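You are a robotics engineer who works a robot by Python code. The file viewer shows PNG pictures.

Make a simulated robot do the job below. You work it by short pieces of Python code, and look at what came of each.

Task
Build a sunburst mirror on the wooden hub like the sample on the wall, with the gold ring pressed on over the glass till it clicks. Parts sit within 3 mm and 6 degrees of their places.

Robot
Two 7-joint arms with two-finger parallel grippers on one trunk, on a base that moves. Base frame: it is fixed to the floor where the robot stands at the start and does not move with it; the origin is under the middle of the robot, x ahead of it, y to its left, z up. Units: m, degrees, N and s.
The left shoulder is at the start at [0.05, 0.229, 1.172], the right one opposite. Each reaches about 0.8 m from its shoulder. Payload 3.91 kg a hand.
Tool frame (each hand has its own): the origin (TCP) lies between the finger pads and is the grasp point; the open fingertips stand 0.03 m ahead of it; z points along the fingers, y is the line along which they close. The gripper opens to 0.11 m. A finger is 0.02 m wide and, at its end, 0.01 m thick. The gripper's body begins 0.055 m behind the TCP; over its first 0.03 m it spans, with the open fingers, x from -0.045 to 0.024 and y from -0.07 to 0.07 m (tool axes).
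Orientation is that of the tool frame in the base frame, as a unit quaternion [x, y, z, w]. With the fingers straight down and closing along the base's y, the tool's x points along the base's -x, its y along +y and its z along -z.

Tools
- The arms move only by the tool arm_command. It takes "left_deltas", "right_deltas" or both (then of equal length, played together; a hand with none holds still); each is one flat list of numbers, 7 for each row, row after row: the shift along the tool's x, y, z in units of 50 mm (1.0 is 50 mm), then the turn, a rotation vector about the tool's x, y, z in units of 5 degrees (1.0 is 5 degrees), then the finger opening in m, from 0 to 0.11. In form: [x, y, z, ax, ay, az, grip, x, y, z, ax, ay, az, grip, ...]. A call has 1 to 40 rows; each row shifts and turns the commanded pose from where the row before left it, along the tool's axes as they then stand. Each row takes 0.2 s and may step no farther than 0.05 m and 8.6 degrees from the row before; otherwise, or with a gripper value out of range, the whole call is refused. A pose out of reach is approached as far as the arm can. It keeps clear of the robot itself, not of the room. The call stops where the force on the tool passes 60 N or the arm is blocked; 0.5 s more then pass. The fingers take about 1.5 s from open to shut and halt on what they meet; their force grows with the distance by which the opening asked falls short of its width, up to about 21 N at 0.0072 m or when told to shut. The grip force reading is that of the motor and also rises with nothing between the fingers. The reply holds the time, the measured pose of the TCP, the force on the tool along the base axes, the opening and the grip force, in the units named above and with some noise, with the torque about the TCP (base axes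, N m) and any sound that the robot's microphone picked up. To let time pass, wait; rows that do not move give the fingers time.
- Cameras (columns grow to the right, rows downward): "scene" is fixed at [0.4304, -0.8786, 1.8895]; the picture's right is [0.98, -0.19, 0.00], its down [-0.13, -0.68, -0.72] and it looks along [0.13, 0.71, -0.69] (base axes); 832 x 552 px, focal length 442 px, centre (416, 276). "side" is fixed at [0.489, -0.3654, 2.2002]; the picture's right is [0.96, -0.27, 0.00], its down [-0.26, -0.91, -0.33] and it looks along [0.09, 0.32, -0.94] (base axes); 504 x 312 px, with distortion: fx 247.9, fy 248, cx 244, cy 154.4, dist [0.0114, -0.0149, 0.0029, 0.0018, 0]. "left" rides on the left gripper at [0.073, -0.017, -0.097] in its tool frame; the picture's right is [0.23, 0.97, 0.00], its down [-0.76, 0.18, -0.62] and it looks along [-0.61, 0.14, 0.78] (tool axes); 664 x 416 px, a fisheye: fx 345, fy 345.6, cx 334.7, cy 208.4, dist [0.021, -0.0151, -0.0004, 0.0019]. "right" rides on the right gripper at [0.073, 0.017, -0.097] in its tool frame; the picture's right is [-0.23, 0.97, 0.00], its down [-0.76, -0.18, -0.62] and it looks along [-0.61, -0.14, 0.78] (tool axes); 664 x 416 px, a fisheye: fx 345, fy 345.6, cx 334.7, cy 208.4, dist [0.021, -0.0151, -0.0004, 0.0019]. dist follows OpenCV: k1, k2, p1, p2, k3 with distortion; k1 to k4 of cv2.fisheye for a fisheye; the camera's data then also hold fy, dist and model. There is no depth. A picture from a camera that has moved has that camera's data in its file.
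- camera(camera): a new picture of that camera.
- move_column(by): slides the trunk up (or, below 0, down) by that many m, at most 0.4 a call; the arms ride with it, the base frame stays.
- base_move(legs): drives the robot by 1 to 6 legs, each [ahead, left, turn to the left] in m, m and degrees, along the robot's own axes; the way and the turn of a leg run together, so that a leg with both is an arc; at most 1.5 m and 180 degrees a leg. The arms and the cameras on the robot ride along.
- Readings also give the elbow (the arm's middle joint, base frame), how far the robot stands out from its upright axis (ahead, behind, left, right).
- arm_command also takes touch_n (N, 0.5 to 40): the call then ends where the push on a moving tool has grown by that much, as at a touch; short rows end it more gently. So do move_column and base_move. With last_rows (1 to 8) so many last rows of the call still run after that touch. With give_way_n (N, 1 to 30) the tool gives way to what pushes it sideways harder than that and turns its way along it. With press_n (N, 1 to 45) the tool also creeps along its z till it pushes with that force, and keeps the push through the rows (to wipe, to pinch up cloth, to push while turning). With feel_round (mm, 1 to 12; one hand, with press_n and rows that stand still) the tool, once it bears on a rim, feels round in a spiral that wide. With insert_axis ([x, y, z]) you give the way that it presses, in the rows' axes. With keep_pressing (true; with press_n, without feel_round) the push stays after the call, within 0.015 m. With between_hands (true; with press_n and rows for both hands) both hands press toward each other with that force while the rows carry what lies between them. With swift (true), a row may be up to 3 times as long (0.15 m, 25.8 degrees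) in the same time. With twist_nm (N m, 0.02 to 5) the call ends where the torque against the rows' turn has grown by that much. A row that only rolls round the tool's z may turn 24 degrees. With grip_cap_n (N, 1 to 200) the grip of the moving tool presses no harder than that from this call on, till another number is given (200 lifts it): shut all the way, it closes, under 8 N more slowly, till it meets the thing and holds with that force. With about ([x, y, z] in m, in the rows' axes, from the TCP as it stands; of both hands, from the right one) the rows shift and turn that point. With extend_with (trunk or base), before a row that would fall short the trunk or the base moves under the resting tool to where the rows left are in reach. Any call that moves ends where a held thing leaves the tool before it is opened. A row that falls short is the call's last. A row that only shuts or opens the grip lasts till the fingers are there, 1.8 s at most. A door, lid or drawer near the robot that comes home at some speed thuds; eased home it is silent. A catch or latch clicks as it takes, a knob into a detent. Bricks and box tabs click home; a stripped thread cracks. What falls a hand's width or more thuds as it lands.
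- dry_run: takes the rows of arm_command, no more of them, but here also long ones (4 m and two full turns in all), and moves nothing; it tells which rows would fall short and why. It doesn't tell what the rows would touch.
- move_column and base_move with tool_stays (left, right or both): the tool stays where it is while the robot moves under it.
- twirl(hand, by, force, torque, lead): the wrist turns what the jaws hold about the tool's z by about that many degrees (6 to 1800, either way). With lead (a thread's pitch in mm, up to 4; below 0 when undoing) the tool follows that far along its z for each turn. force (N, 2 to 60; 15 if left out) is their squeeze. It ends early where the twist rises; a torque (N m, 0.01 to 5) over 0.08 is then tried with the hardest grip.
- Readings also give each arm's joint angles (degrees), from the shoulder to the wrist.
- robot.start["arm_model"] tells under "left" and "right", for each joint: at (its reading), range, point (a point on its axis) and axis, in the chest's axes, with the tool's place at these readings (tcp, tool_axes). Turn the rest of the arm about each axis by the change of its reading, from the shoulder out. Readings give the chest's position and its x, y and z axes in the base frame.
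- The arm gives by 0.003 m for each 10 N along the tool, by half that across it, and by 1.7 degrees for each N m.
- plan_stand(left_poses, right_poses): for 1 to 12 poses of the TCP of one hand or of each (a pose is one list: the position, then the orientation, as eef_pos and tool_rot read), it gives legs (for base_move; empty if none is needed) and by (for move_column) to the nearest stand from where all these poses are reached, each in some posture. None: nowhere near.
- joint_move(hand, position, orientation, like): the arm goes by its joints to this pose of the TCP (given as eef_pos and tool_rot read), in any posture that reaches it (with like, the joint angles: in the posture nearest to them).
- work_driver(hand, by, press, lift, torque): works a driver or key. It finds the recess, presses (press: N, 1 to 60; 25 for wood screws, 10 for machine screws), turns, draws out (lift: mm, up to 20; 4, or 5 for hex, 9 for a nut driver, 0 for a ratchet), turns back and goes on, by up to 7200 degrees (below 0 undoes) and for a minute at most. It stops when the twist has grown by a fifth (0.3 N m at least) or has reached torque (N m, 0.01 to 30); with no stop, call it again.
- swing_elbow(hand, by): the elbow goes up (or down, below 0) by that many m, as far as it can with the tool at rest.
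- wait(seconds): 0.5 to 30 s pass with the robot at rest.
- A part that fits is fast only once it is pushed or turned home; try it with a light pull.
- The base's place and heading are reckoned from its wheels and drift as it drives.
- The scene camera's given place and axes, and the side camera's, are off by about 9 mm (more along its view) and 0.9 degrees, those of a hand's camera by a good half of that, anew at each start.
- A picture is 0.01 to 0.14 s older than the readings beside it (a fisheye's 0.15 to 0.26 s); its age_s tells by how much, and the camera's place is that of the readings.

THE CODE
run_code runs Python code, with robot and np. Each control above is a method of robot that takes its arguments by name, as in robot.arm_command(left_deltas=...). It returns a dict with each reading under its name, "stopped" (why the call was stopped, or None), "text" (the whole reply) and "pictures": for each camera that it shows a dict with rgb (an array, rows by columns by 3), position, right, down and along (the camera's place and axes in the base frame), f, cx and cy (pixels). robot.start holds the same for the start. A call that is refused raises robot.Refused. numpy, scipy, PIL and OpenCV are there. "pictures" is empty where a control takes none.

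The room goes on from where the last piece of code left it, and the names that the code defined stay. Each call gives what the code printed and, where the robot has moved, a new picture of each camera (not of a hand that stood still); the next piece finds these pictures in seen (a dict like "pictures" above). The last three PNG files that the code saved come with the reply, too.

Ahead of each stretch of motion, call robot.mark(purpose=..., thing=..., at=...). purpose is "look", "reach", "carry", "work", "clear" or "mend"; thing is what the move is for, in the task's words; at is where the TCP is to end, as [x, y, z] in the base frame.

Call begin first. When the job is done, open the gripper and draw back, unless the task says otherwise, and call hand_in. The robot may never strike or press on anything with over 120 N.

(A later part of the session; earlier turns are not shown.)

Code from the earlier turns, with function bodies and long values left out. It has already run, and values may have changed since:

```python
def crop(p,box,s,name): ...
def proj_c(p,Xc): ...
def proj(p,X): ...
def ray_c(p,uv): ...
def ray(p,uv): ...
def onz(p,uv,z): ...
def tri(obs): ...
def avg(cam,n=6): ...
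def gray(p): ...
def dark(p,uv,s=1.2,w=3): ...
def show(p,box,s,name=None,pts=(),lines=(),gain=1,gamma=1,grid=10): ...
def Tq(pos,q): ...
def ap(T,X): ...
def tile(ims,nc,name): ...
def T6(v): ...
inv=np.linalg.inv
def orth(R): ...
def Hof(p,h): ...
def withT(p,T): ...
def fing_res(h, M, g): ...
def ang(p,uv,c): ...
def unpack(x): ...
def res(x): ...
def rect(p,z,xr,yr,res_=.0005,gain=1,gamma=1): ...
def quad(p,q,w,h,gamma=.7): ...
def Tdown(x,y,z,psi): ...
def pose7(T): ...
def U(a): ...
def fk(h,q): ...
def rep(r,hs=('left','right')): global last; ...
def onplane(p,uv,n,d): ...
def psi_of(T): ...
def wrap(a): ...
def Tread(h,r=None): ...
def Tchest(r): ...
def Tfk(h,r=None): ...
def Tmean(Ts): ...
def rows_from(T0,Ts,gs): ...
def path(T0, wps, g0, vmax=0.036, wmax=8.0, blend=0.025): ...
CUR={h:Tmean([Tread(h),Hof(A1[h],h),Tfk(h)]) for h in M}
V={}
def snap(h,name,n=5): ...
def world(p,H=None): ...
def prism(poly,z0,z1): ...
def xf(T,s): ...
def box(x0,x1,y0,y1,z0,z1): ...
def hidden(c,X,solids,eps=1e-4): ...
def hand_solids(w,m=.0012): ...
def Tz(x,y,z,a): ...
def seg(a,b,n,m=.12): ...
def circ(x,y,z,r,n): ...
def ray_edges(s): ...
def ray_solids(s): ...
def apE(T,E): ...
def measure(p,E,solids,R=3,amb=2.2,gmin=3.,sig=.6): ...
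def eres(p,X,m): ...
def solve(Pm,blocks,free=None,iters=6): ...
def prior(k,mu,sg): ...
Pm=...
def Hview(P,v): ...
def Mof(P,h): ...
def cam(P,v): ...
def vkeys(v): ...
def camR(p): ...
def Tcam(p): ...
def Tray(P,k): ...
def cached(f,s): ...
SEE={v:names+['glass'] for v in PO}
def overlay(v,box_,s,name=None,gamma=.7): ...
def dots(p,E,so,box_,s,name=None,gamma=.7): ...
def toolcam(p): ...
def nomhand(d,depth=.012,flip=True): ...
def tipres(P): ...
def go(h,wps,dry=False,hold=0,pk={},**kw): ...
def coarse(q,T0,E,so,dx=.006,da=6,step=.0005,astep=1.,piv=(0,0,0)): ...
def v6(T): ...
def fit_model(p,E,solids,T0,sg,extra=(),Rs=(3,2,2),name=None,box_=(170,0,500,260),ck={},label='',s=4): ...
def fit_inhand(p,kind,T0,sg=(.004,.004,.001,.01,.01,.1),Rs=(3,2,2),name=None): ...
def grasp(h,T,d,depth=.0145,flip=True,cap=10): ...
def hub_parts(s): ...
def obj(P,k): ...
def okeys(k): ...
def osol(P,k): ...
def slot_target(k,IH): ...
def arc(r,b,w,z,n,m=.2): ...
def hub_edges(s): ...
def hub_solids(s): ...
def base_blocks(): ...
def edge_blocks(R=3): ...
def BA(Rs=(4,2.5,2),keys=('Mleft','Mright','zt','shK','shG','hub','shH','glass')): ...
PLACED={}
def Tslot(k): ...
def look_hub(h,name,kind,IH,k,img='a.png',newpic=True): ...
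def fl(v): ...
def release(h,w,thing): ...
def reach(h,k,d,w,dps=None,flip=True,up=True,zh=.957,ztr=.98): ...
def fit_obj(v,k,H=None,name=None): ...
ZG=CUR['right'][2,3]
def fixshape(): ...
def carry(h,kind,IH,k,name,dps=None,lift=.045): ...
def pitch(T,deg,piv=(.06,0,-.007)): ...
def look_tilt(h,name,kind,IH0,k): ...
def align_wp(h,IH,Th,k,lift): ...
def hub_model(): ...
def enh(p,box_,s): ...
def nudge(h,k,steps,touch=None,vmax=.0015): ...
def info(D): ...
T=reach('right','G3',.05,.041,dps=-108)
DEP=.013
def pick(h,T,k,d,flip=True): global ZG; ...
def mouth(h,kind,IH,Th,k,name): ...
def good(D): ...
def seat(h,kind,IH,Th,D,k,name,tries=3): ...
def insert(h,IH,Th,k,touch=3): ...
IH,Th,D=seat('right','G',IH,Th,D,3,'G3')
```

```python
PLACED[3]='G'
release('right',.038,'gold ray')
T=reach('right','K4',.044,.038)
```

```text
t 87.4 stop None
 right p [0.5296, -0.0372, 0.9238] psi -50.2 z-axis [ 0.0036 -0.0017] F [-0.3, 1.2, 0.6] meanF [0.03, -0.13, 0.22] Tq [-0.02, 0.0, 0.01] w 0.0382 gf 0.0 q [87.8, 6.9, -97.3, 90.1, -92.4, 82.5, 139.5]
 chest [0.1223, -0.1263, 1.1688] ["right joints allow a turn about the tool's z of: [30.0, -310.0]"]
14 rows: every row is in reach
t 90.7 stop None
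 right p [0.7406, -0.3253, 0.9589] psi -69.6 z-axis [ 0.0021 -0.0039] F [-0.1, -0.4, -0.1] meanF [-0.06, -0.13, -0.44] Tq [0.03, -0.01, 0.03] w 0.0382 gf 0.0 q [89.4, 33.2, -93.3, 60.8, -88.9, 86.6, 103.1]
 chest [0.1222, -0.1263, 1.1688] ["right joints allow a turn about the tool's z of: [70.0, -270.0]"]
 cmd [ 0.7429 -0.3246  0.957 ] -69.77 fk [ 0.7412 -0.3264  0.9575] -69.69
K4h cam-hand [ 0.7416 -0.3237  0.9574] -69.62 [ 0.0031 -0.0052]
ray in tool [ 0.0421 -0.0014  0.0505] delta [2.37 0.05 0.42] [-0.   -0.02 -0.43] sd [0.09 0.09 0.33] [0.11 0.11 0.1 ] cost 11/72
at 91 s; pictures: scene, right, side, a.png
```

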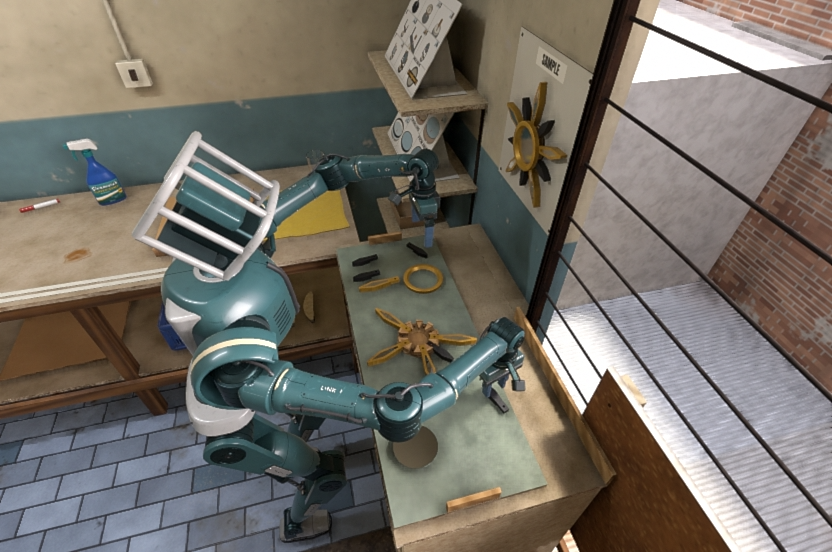

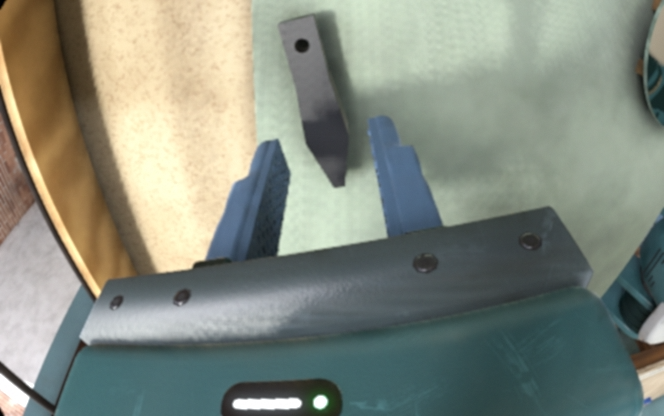

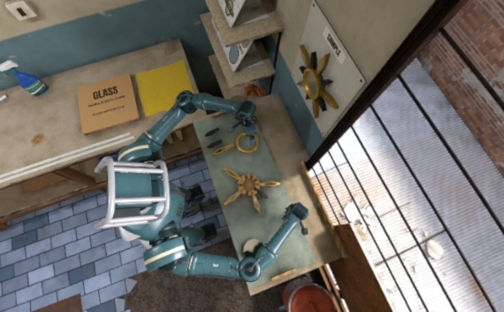

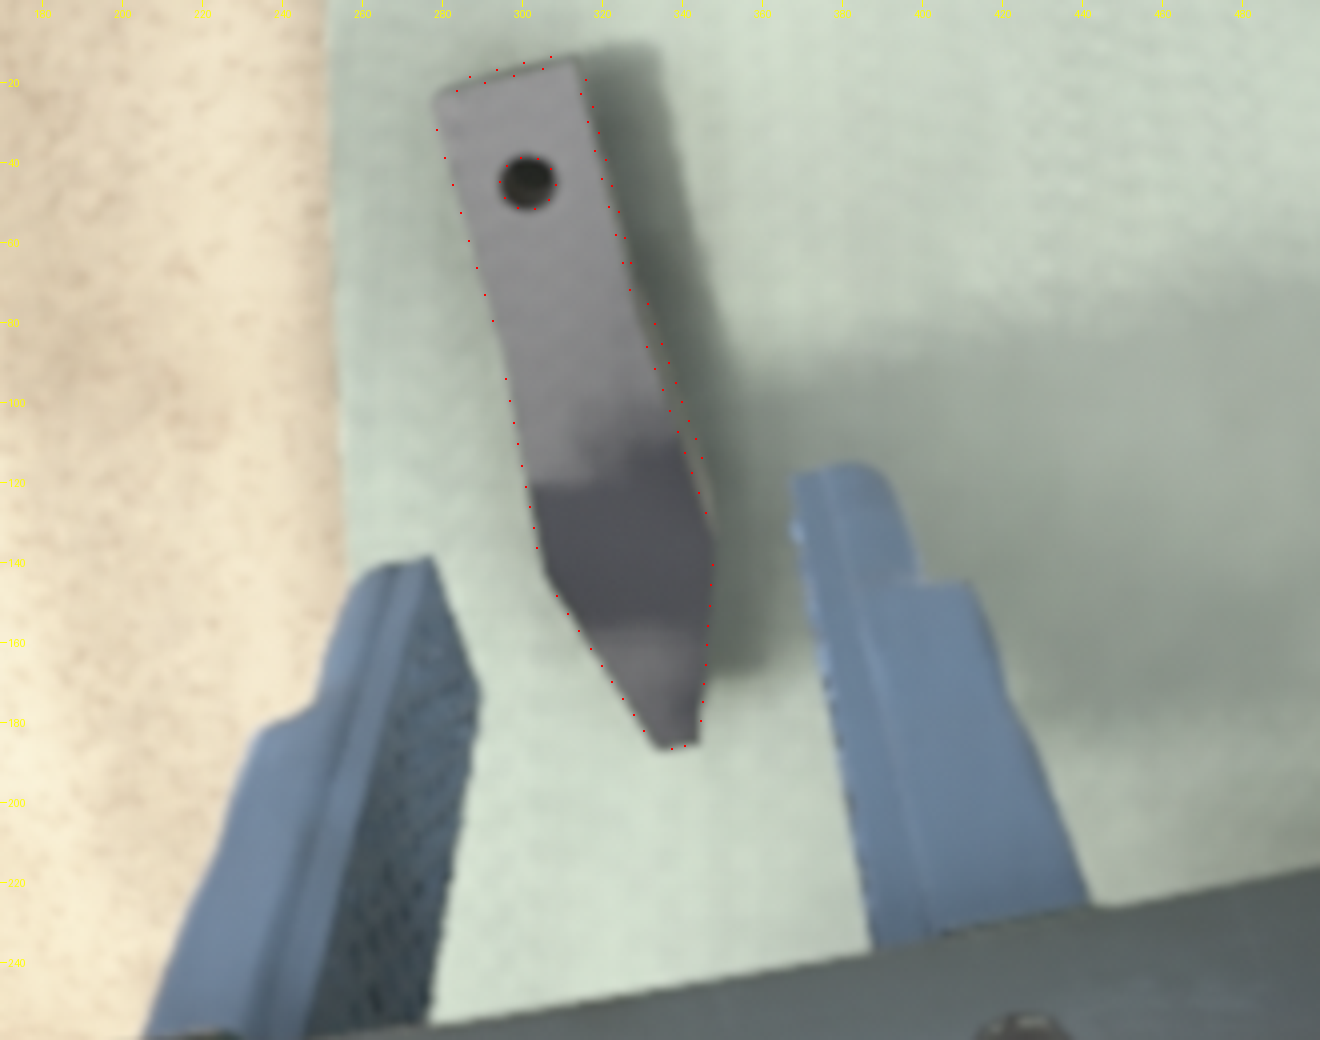

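```python
def carry(h,kind,IH,k,name,dps=None,lift=.045):
    Tt=slot_target(k,IH); tp=Tt[:3,3]; d0=wrap(psi_of(Tt)-psi_of(CUR[h])); c0=CUR[h][:3,3].copy()
    if dps is not None: d0=dps+wrap(d0-dps)
    wp=[(c0[0],c0[1],ZG+lift,0,0),(tp[0],tp[1],ZG+lift-.002,d0,0),(tp[0],tp[1],ZG+.025,d0,0)]; pk=dict(vmax=.026,wmax=7.5,blend=.02)
    assert go(h,wp,dry=True,pk=pk)
    robot.mark(purpose='carry',thing=('gold' if kind=='G' else 'black')+' ray',at=fl(tp))
    r=go(h,wp,hold=2,pk=pk); assert not r['stopped']
    return look_hub(h,name,kind,IH,k)
IH=pick('right',T,'K4',.044)
IH,Th,D=carry('right','K',IH,6,'K4p')
IH,Th,D=seat('right','K',IH,Th,D,6,'K4')
```

```text
correction [ 0.0012  0.0023 -0.0333] -0.5728444243201238
t 93.5 stop None
 right p [0.7427, -0.3244, 0.9246] psi -70.2 z-axis [ 0.0021 -0.0039] F [1.0, 0.9, 0.0] meanF [0.16, 0.1, 0.01] Tq [-0.02, -0.04, -0.04] w 0.0209 gf 10.2 q [86.2, 32.1, -93.9, 59.1, -90.0, 83.2, 103.1]
 chest [0.1223, -0.1262, 1.1688] ["right joints allow a turn about the tool's z of: [70.0, -270.0]"]
 cmd [ 0.744  -0.3223  0.9237] -70.34404606867139 fk [ 0.7432 -0.3239  0.9243]
K4g cam-hand [ 0.7421 -0.3217  0.9254] -70.20 [ 0.0034 -0.0049]
ray in tool [0.0436 0.0004 0.0168] delta [0.35 0.36 0.23] [ 0.01 -0.09 -0.69] sd [0.08 0.06 0.31] [0.16 0.15 0.11] cost 15/61
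22 rows: every row is in reach
t 98.4 stop None
 right p [0.5439, -0.1872, 0.9501] psi 59.0 z-axis [-0.0025 -0.0037] F [0.9, -0.1, -0.1] meanF [-0.29, -0.06, -0.31] Tq [0.0, 0.03, -0.02] w 0.0209 gf 10.8 q [90.2, 34.3, -95.2, 109.3, -91.4, 85.4, 22.0]
 chest [0.1207, -0.1258, 1.166] ["right joints allow a turn about the tool's z of: [150.0, -190.0]"]
 cmd [ 0.5445 -0.1856  0.9486] 58.99 fk [ 0.5423 -0.1875  0.9492] 58.87
K4p cam-hand [ 0.5438 -0.185   0.9499] 59.04 [-0.0016 -0.0027]
ray in tool [0.0436 0.0002 0.0168] delta [ 0.02 -0.12 -0.06] [ 0.21 -0.09  0.07] sd [0.12 0.07 0.45] [0.2  0.3  0.11] cost 13/58
hub in tool [0.0894 0.0012 0.041 ] delta [-0.22 -0.09  1.32] [ 0.    0.   -0.01] sd [0.06 0.07 0.18] [0.11 0.11 0.08] cost 17/73
hub world [ 0.5908 -0.1102  0.9087] 22.29  RAY IN SLOT mm [ 0.63 -0.36 24.29] deg [ 0.22 -0.39  0.09]
shift [ 0.73  0.64 -7.99] -0.09
t 99.7 stop None
 right p [0.5426, -0.1882, 0.9408] psi 58.9 z-axis [-0.0025 -0.0037] F [-0.3, -0.2, 0.5] meanF [-0.2, -0.22, 0.2] Tq [-0.01, -0.01, 0.0] w 0.0209 gf 9.7 q [89.4, 34.2, -95.7, 109.0, -92.3, 84.6, 21.9]
 chest [0.1207, -0.1259, 1.166] ["right joints allow a turn about the tool's z of: [150.0, -190.0]"]
 cmd [ 0.5452 -0.185   0.9406] 58.90 fk [ 0.543  -0.1873  0.9414] 58.85
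K4m0 cam-hand [ 0.5444 -0.1862  0.9402] 59.00 [-0.0015 -0.0018]
ray in tool [0.0437 0.0002 0.0169] delta [-0.06  0.01 -0.09] [ 0.12 -0.12 -0.02] sd [0.1  0.07 0.42] [0.22 0.29 0.12] cost 16/60
hub in tool [0.0889 0.0002 0.033 ] delta [-1.91 -0.56 -0.22] [-0.02 -0.02  0.09] sd [0.06 0.07 0.17] [0.11 0.11 0.08] cost 18/76
hub world [ 0.5894 -0.1112  0.9072] 22.39  RAY IN SLOT mm [ 0.04  0.5  16.24] deg [ 0.29 -0.49 -0.07]
  hole bottom [0.14 0.56 4.44] at lip [11.14  0.54  4.53] butt [-11.86   0.57   4.34] tip bottom [120.18   0.43  -0.23]
shift [-0.2   0.52  0.06] 0.07
t 100.6 stop None
 right p [0.5441, -0.1863, 0.9419] psi 58.9 z-axis [-0.0025 -0.0037] F [-0.1, 0.7, -0.6] meanF [-0.33, -0.18, -0.1] Tq [0.0, -0.03, 0.01] w 0.0209 gf 10.2 q [89.4, 34.0, -95.7, 108.9, -92.3, 84.7, 22.0]
 chest [0.1207, -0.1259, 1.166] ["right joints allow a turn about the tool's z of: [150.0, -190.0]"]
 cmd [ 0.545  -0.1845  0.9406] 58.97 fk [ 0.5429 -0.1866  0.9414] 58.85
K4m1 cam-hand [ 0.5461 -0.1833  0.9407] 58.93 [-0.0018 -0.0007]
ray in tool [0.0436 0.0001 0.0172] delta [ 0.04 -0.12 -0.26] [-0.07 -0.18  0.11] sd [0.11 0.07 0.42] [0.21 0.29 0.11] cost 12/65
hub in tool [0.088  0.0007 0.033 ] delta [0.04 0.12 0.66] [-0.   -0.    0.07] sd [0.06 0.07 0.16] [0.11 0.11 0.07] cost 14/77
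hub world [ 0.591  -0.1099  0.9081] 22.37  RAY IN SLOT mm [-0.82 -0.09 15.94] deg [ 0.23 -0.64  0.02]
  hole bottom [-0.68 -0.04  4.14] at lip [10.32 -0.04  4.27] butt [-12.68  -0.05   4.01] tip bottom [119.37   0.03  -0.21]
shift [ -0.21  -0.48 -15.94] -0.02
t 102.8 stop stopped in row 8 (right hand): the force on the tool changed by as much as was asked; the commanded pose now lies on the row's line, as far along as the tool got
 right p [0.5435, -0.1873, 0.9245] psi 58.9 z-axis [-0.0025 -0.0037] F [0.1, 0.6, 0.6] meanF None Tq [-0.01, 0.0, -0.01] w 0.0209 gf 10.1 q [87.7, 34.0, -96.7, 108.6, -94.3, 83.2, 21.9]
 chest [0.1207, -0.1258, 1.1659] ["right joints allow a turn about the tool's z of: [150.0, -190.0]", "stopped in row 8 (right hand): the force on the tool changed by as much as was asked; the commanded pose now lies on the row's line, as far along as the tool got"]
 cmd [ 0.5448 -0.1849  0.9234] 58.95 fk [ 0.543  -0.1871  0.925 ] 58.89
K4i cam-hand [ 0.5452 -0.1853  0.9245] 58.84 [-0.0008 -0.0011]
ray in tool [0.044  0.0003 0.0139] delta [-0.31  0.19  3.25] [-0.07  2.2   0.03] sd [0.14 0.1  0.61] [0.34 0.39 0.13] cost 40/56
ray in tool [0.044  0.0003 0.0137] delta [-0.06  0.02  0.18] [-0.03  0.1  -0.01] sd [0.13 0.08 0.42] [0.23 0.28 0.12] cost 39/57
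hub in tool [0.0888 0.0002 0.0165] delta [-0.69 -0.18  0.36] [-0.01 -0.01  0.03] sd [0.05 0.05 0.13] [0.1  0.11 0.06] cost 17/94
hub world [ 0.5904 -0.1104  0.9078] 22.33  RAY IN SLOT mm [-0.34  0.52  2.87] deg [0.15 1.65 0.04]
  hole bottom [-0.68  0.55 -8.92] at lip [10.32  0.55 -9.24] butt [-12.67   0.54  -8.58] tip bottom [119.11   0.64 -18.08]
at 103 s; pictures: scene, right, side, a.png
```

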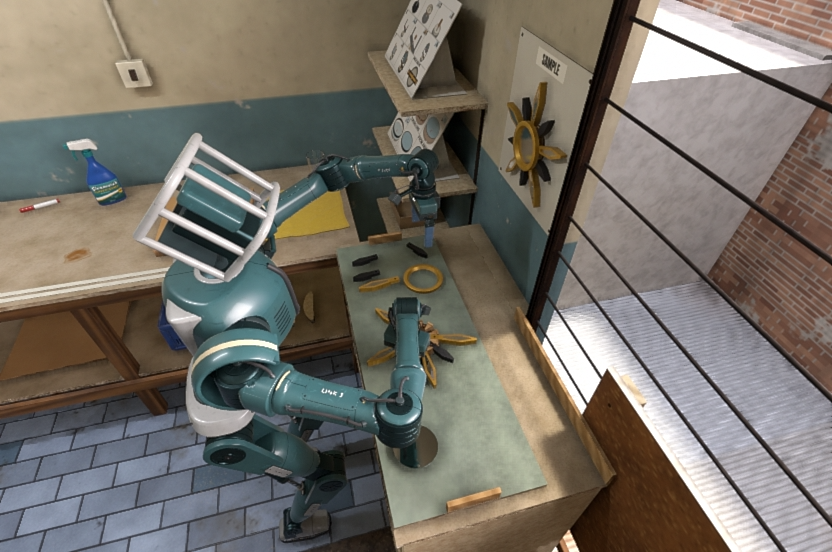

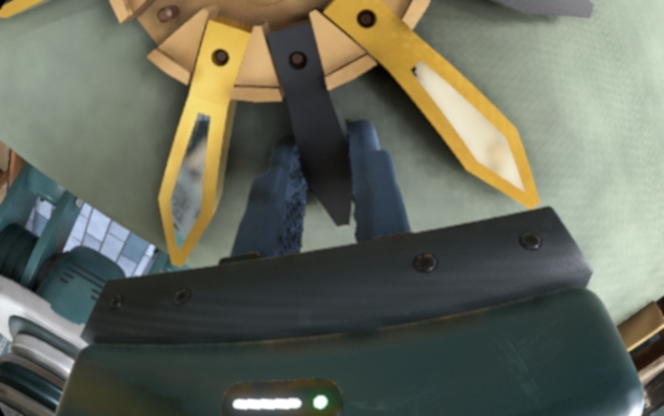

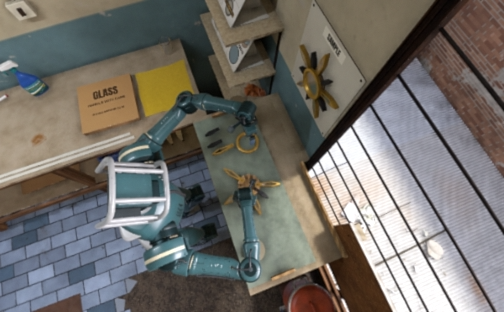

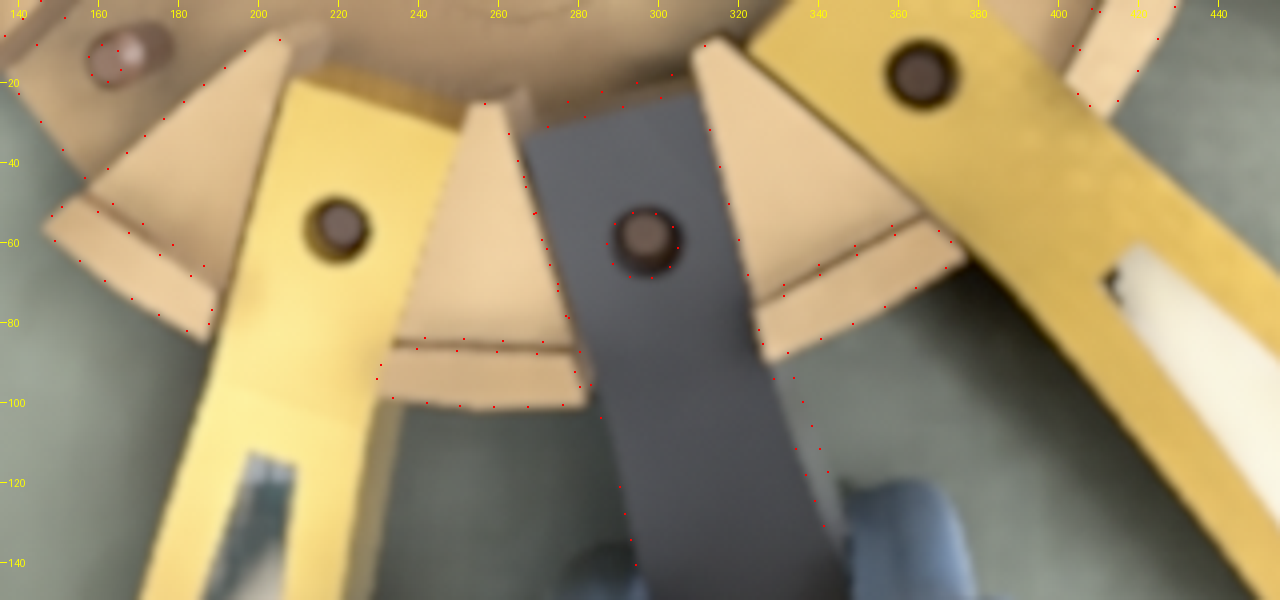

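```python
tile([show(V['K4m1'],(250,0,380,240),4,gamma=.6),show(V['K4i'],(250,0,380,240),4,gamma=.6)],2,'a.png')
for v,o in {'G2h':['G2','glass'],'G2g':['glass'],'G5h':['G5','glass','G3'],'G5g':['glass','G3'],'G3h':['G3','K4','glass'],'G3g':['K4','glass'],'K4h':['K4']}.items(): SEE[v]=o
hub_keep=Pm['hub'].copy(); Pm['hub']=np.array([.59166,-.11013,.9074,.38186])
for v in ('G5h','G5g','G3h','G3g','K4h'): Pm['v_'+v]=np.array([.002,0,0,0,0,0.])
BA((4,2.5,2)); Pm['hub']=hub_keep; fixshape()
for v in SEE:
    if v!='scene': print(v,np.round(Pm['v_'+v]*1000,1))
tile([overlay('G2g',(430,150,630,260),5),overlay('G4h',(20,0,220,200),5)],1,'b.png')
```

```text
991/5168 720/5172 680/5173 3.4s
Mleft [-1.33 -9.23  2.49  6.52 -5.86  2.29] sd [0.22 0.51 0.74 2.07 1.61 1.38]
Mright [ 2.77  5.6  -4.89 -4.02  4.43  2.15] sd [0.17 0.48 0.73 0.97 0.99 0.98]
zt [908.92] sd [0.84]
shK [-12.05   8.04  18.51  48.03  10.99  77.66   2.99   3.01  17.44  11.71] sd [0.07 0.04 0.46 0.36 0.07 0.2  0.11 0.03 0.1  0.12]
shG [-12.15   8.19  18.5   74.36  14.2  119.87   3.19   3.07  17.56  11.74] sd [0.07 0.03 0.45 0.25 0.04 0.19 0.06 0.03 0.06 0.11]
hub [ 591.16 -109.6   908.83  382.55] sd [0.34 0.35 0.86 1.4 ]
shH [ 8.36 52.79 57.27  3.15 12.14 45.3   1.95  9.38 59.11 18.32 31.02 -0.02  0.82] sd [0.02 0.17 0.14 0.12 0.26 0.13 0.05 0.36 0.14 0.6  0.1  0.17 0.11]
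glass [ 522.42 -424.71  911.59   51.94] sd [0.3  0.29 0.84 0.08]
left0 [ 0.4  0.7 -0.2  1.1  0.2 -0.2]
right0 [-0.6 -0.7 -0.1 -0.5 -1.2  1.9]
left1 [-1.8 -0.  -0.  -0.8 -1.8 -0.3]
right1 [-2.7 -1.6  1.2 -0.6 -0.1  0.6]
K5h [-0.6  0.2 -3.8 -0.6  2.1 -0.4]
K5g [-0.6  0.6  0.8 -0.3 -0.1  2. ]
K5p [ 0.4  0.   0.3  2.1 -0.9  1.5]
K5bp [ 0.  -0.4  0.6  1.1  0.1 -7.2]
K5bh2 [ 0.1 -0.3  0.2  0.4  0.4  1.1]
K5bg [-0.1 -0.1 -0.4  1.4 -0.  -0.4]
G4h [ 0.2 -0.4 -0.3 -0.4  1.4 -0.4]
G4g [ 1.3 -0.3 -0.5 -1.6  2.2  1.4]
K5bp2 [-0.  -0.3 -0.8  0.8 -1.   0.2]
K5bi [ 0.8 -0.2 -0.3 -0.3  0.1  1.3]
G2h [ 0.1  0.3 -0.7  0.4 -0.2  1.9]
G2g [ 0.1 -0.3  0.7  0.6 -0.1  0.1]
G5h [ 0.6  0.   0.5  0.1 -0.2  0.8]
G5g [0. 0. 0. 0. 0. 0.]
G3h [ 0.7 -0.1 -0.3  0.2  0.5 -2.3]
G3g [ 0.2  0.1  0.4 -1.3 -1.   0.8]
K4h [ 0.1 -0.   0.5 -0.   0.1 -1.3]
at 103 s; pictures: a.png, b.png
```

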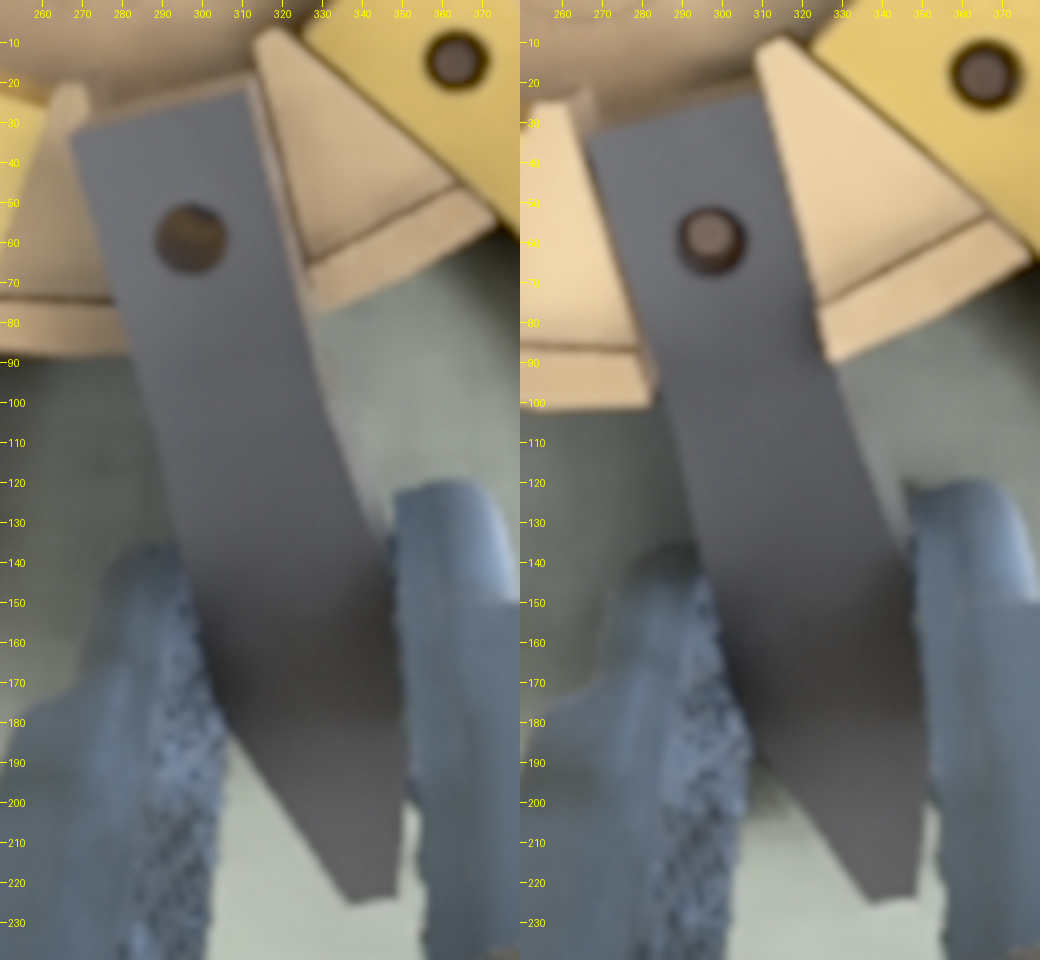

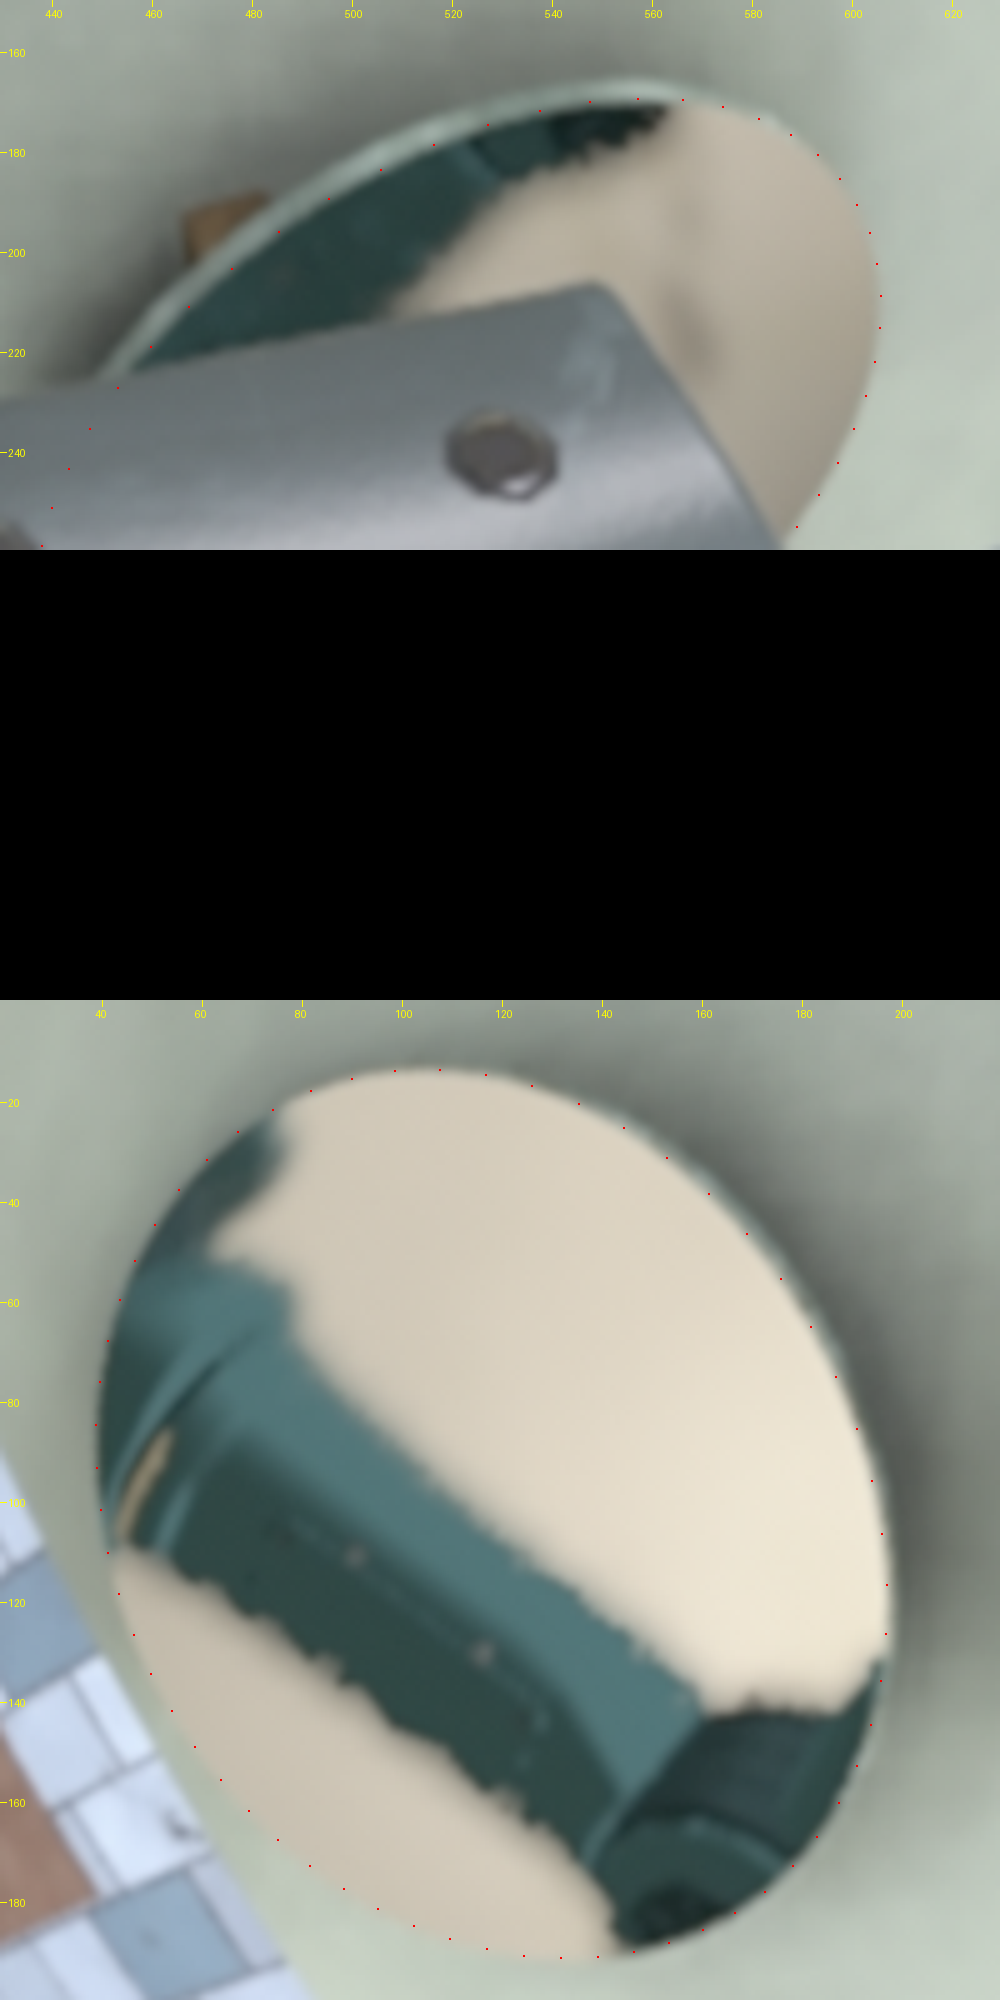

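```python
PLACED[6]='K'; Pm['hub'][2]=.9089; DEP=.0145
release('right',.036,'black ray')
c0=CUR['right'][:3,3].copy(); g_=Pm['glass']; dps=wrap(58.3-psi_of(CUR['right']))
wp=[(c0[0],c0[1],.985,0,.036),(g_[0],g_[1],.975,dps,.11)]
assert go('right',wp,dry=True)
robot.mark(purpose='reach',thing='glass',at=fl([g_[0],g_[1],.937]))
r=go('right',wp,hold=2); p=snap('right','GLh')
```

```text
t 103.4 stop None
 right p [0.5434, -0.1873, 0.9245] psi 58.9 z-axis [-0.0025 -0.0037] F [-0.1, 0.3, -1.2] meanF [0.12, 0.1, -0.05] Tq [0.0, -0.04, -0.01] w 0.0361 gf 0.0 q [87.7, 34.0, -96.7, 108.6, -94.3, 83.2, 21.9]
 chest [0.1207, -0.1259, 1.1659] ["right joints allow a turn about the tool's z of: [150.0, -190.0]"]
11 rows: every row is in reach
t 106.2 stop None
 right p [0.5225, -0.4267, 0.9748] psi 58.1 z-axis [-0.001   0.0017] F [0.4, -0.6, 1.0] meanF [0.03, -0.48, 0.02] Tq [-0.02, 0.0, -0.04] w 0.1099 gf 0.3 q [90.5, 78.1, -91.8, 120.7, -90.5, 88.8, -9.7]
 chest [0.1217, -0.1254, 1.1714] ["right joints allow a turn about the tool's z of: [180.0, -160.0]"]
 cmd [ 0.5224 -0.4247  0.975 ] 58.30 fk [ 0.522  -0.4259  0.9751] 58.12
GLh cam-hand [ 0.5237 -0.4231  0.9744] 58.26 [-0.0006  0.0021]
at 106 s; pictures: scene, right, side
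```

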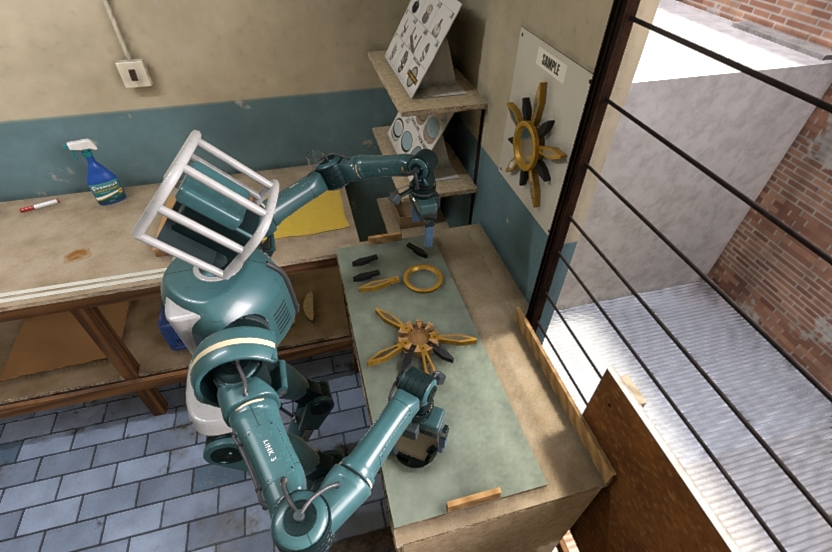

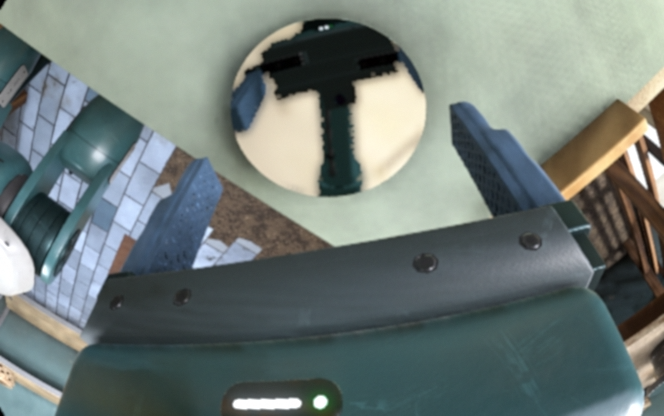

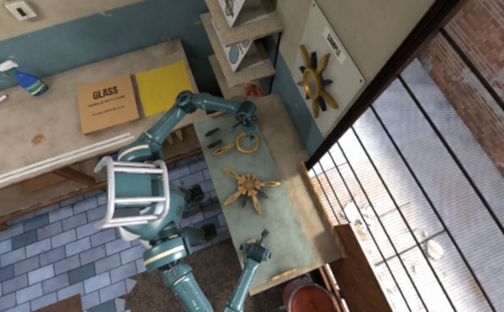

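```python
print(CUR['left'],Tread('left'))
T=reach('left','K1',.044,.038,dps=184,up=False,zh=.96,ztr=.995)
```

```text
[[-0.9949 -0.101   0.0001  0.6352]
 [-0.101   0.9949 -0.0019  0.0913]
 [ 0.     -0.0019 -1.      1.148 ]
 [ 0.      0.      0.      1.    ]] [[-0.9948 -0.1018  0.0001  0.6365]
 [-0.1018  0.9948 -0.002   0.0909]
 [ 0.0001 -0.002  -1.      1.1481]
 [ 0.      0.      0.      1.    ]]
26 rows: every row is in reach
t 112.0 stop None
 left p [0.4633, 0.1699, 0.9607] psi 9.9 z-axis [0.0036 0.0043] F [0.0, -0.9, 0.4] meanF [0.37, 0.06, -0.49] Tq [0.01, 0.02, -0.02] w 0.0388 gf 0.2 q [101.9, 64.6, -107.9, 124.2, -90.1, 81.3, 63.0]
 chest [0.1217, -0.1254, 1.1718] ["left joints allow a turn about the tool's z of: [230.0, -110.0]"]
 cmd [0.4619 0.1688 0.96  ] 10.22 fk [0.4634 0.169  0.9613] 9.99
K1h cam-hand [0.4637 0.1688 0.961 ] 9.90 [0.0044 0.0033]
ray in tool [0.0416 0.0007 0.0517] delta [0.4  0.48 0.4 ] [ 0.   -0.01  0.1 ] sd [0.18 0.09 0.36] [0.11 0.11 0.11] cost 6/72
at 112 s; pictures: scene, left, side, a.png
```

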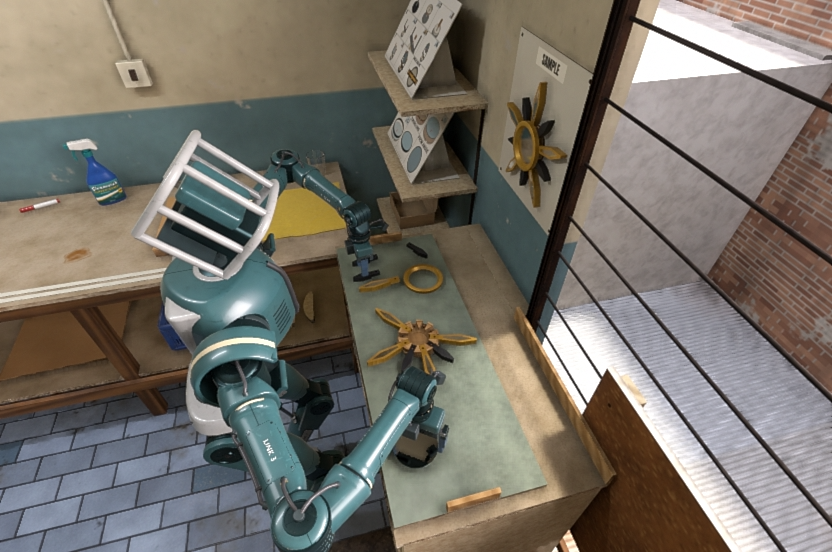

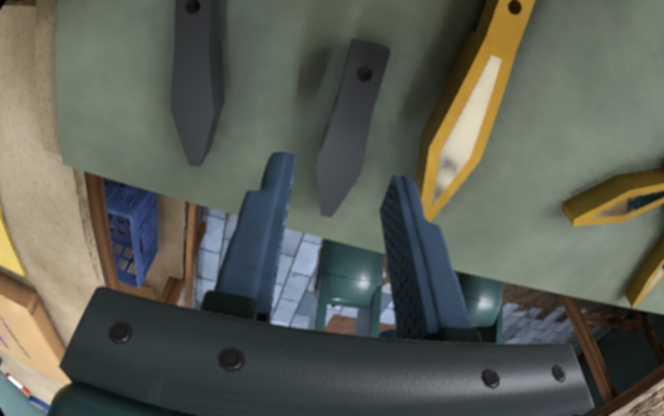

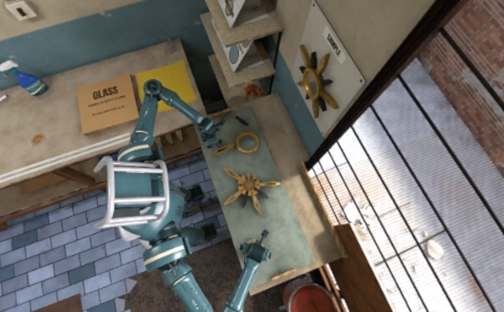

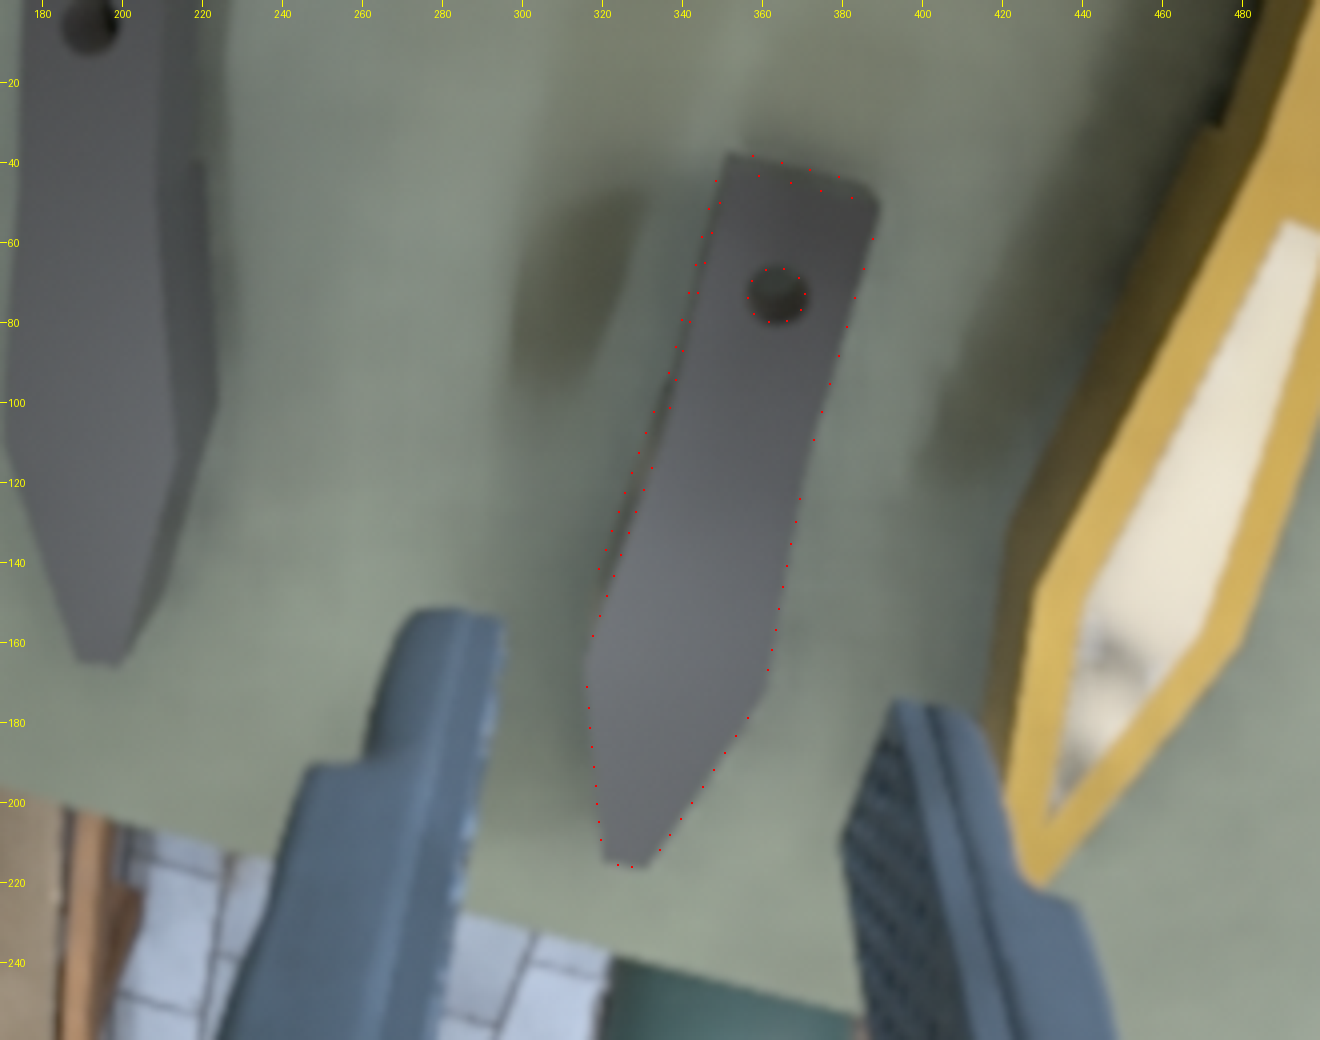

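```python
IH=pick('left',T,'K1',.044)
IH,Th,D=carry('left','K',IH,2,'K1p')
```

```text
correction [-0.0021 -0.0013 -0.036 ] 0.4328964785426024
t 114.8 stop None
 left p [0.461, 0.1665, 0.9237] psi 10.6 z-axis [0.0016 0.0042] F [0.5, -1.5, -0.3] meanF [0.07, -0.14, 0.07] Tq [0.01, -0.01, 0.0] w 0.0213 gf 10.7 q [97.0, 63.8, -110.0, 123.7, -95.4, 77.0, 64.7]
 chest [0.1217, -0.1253, 1.1718] ["left joints allow a turn about the tool's z of: [230.0, -100.0]"]
 cmd [0.4598 0.1674 0.924 ] 10.654963170808061 fk [0.4612 0.1677 0.924 ]
K1g cam-hand [0.4606 0.1672 0.9244] 10.46 [0.0035 0.0048]
ray in tool [ 0.0445 -0.0002  0.0144] delta [-0.47 -0.22  1.1 ] [-0.06 -0.05  0.38] sd [0.18 0.09 0.33] [0.17 0.16 0.12] cost 11/54
17 rows: every row is in reach
t 118.7 stop None
 left p [0.587, -0.0207, 0.9472] psi -85.9 z-axis [-0.0015  0.0014] F [0.2, -0.1, 0.1] meanF [0.11, -0.36, -0.04] Tq [-0.01, 0.0, 0.02] w 0.0208 gf 10.3 q [94.5, 21.4, -102.3, 90.5, -85.8, 79.4, -23.5]
 chest [0.1227, -0.1258, 1.1711] ["left joints allow a turn about the tool's z of: [140.0, -210.0]"]
 cmd [ 0.5844 -0.0207  0.9477] -86.08 fk [ 0.5873 -0.0208  0.946 ] -85.94
K1p cam-hand [ 0.587  -0.0219  0.9486] -86.06 [-0.0014  0.0002]
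ray in tool [ 0.0444 -0.0001  0.0145] delta [ 0.03  0.14 -0.14] [-0.03 -0.02 -0.17] sd [0.17 0.11 0.46] [0.22 0.28 0.13] cost 13/58
hub in tool [0.0896 0.0021 0.0385] delta [-0.13 -0.77  0.45] [-0.03 -0.    0.01] sd [0.06 0.04 0.11] [0.1  0.11 0.06] cost 15/124
hub world [ 0.5912 -0.1108  0.9093] 22.31  RAY IN SLOT mm [-0.03 -2.42 24.01] deg [-0.   -0.15 -0.07]
at 119 s; pictures: scene, left, side, a.png
```

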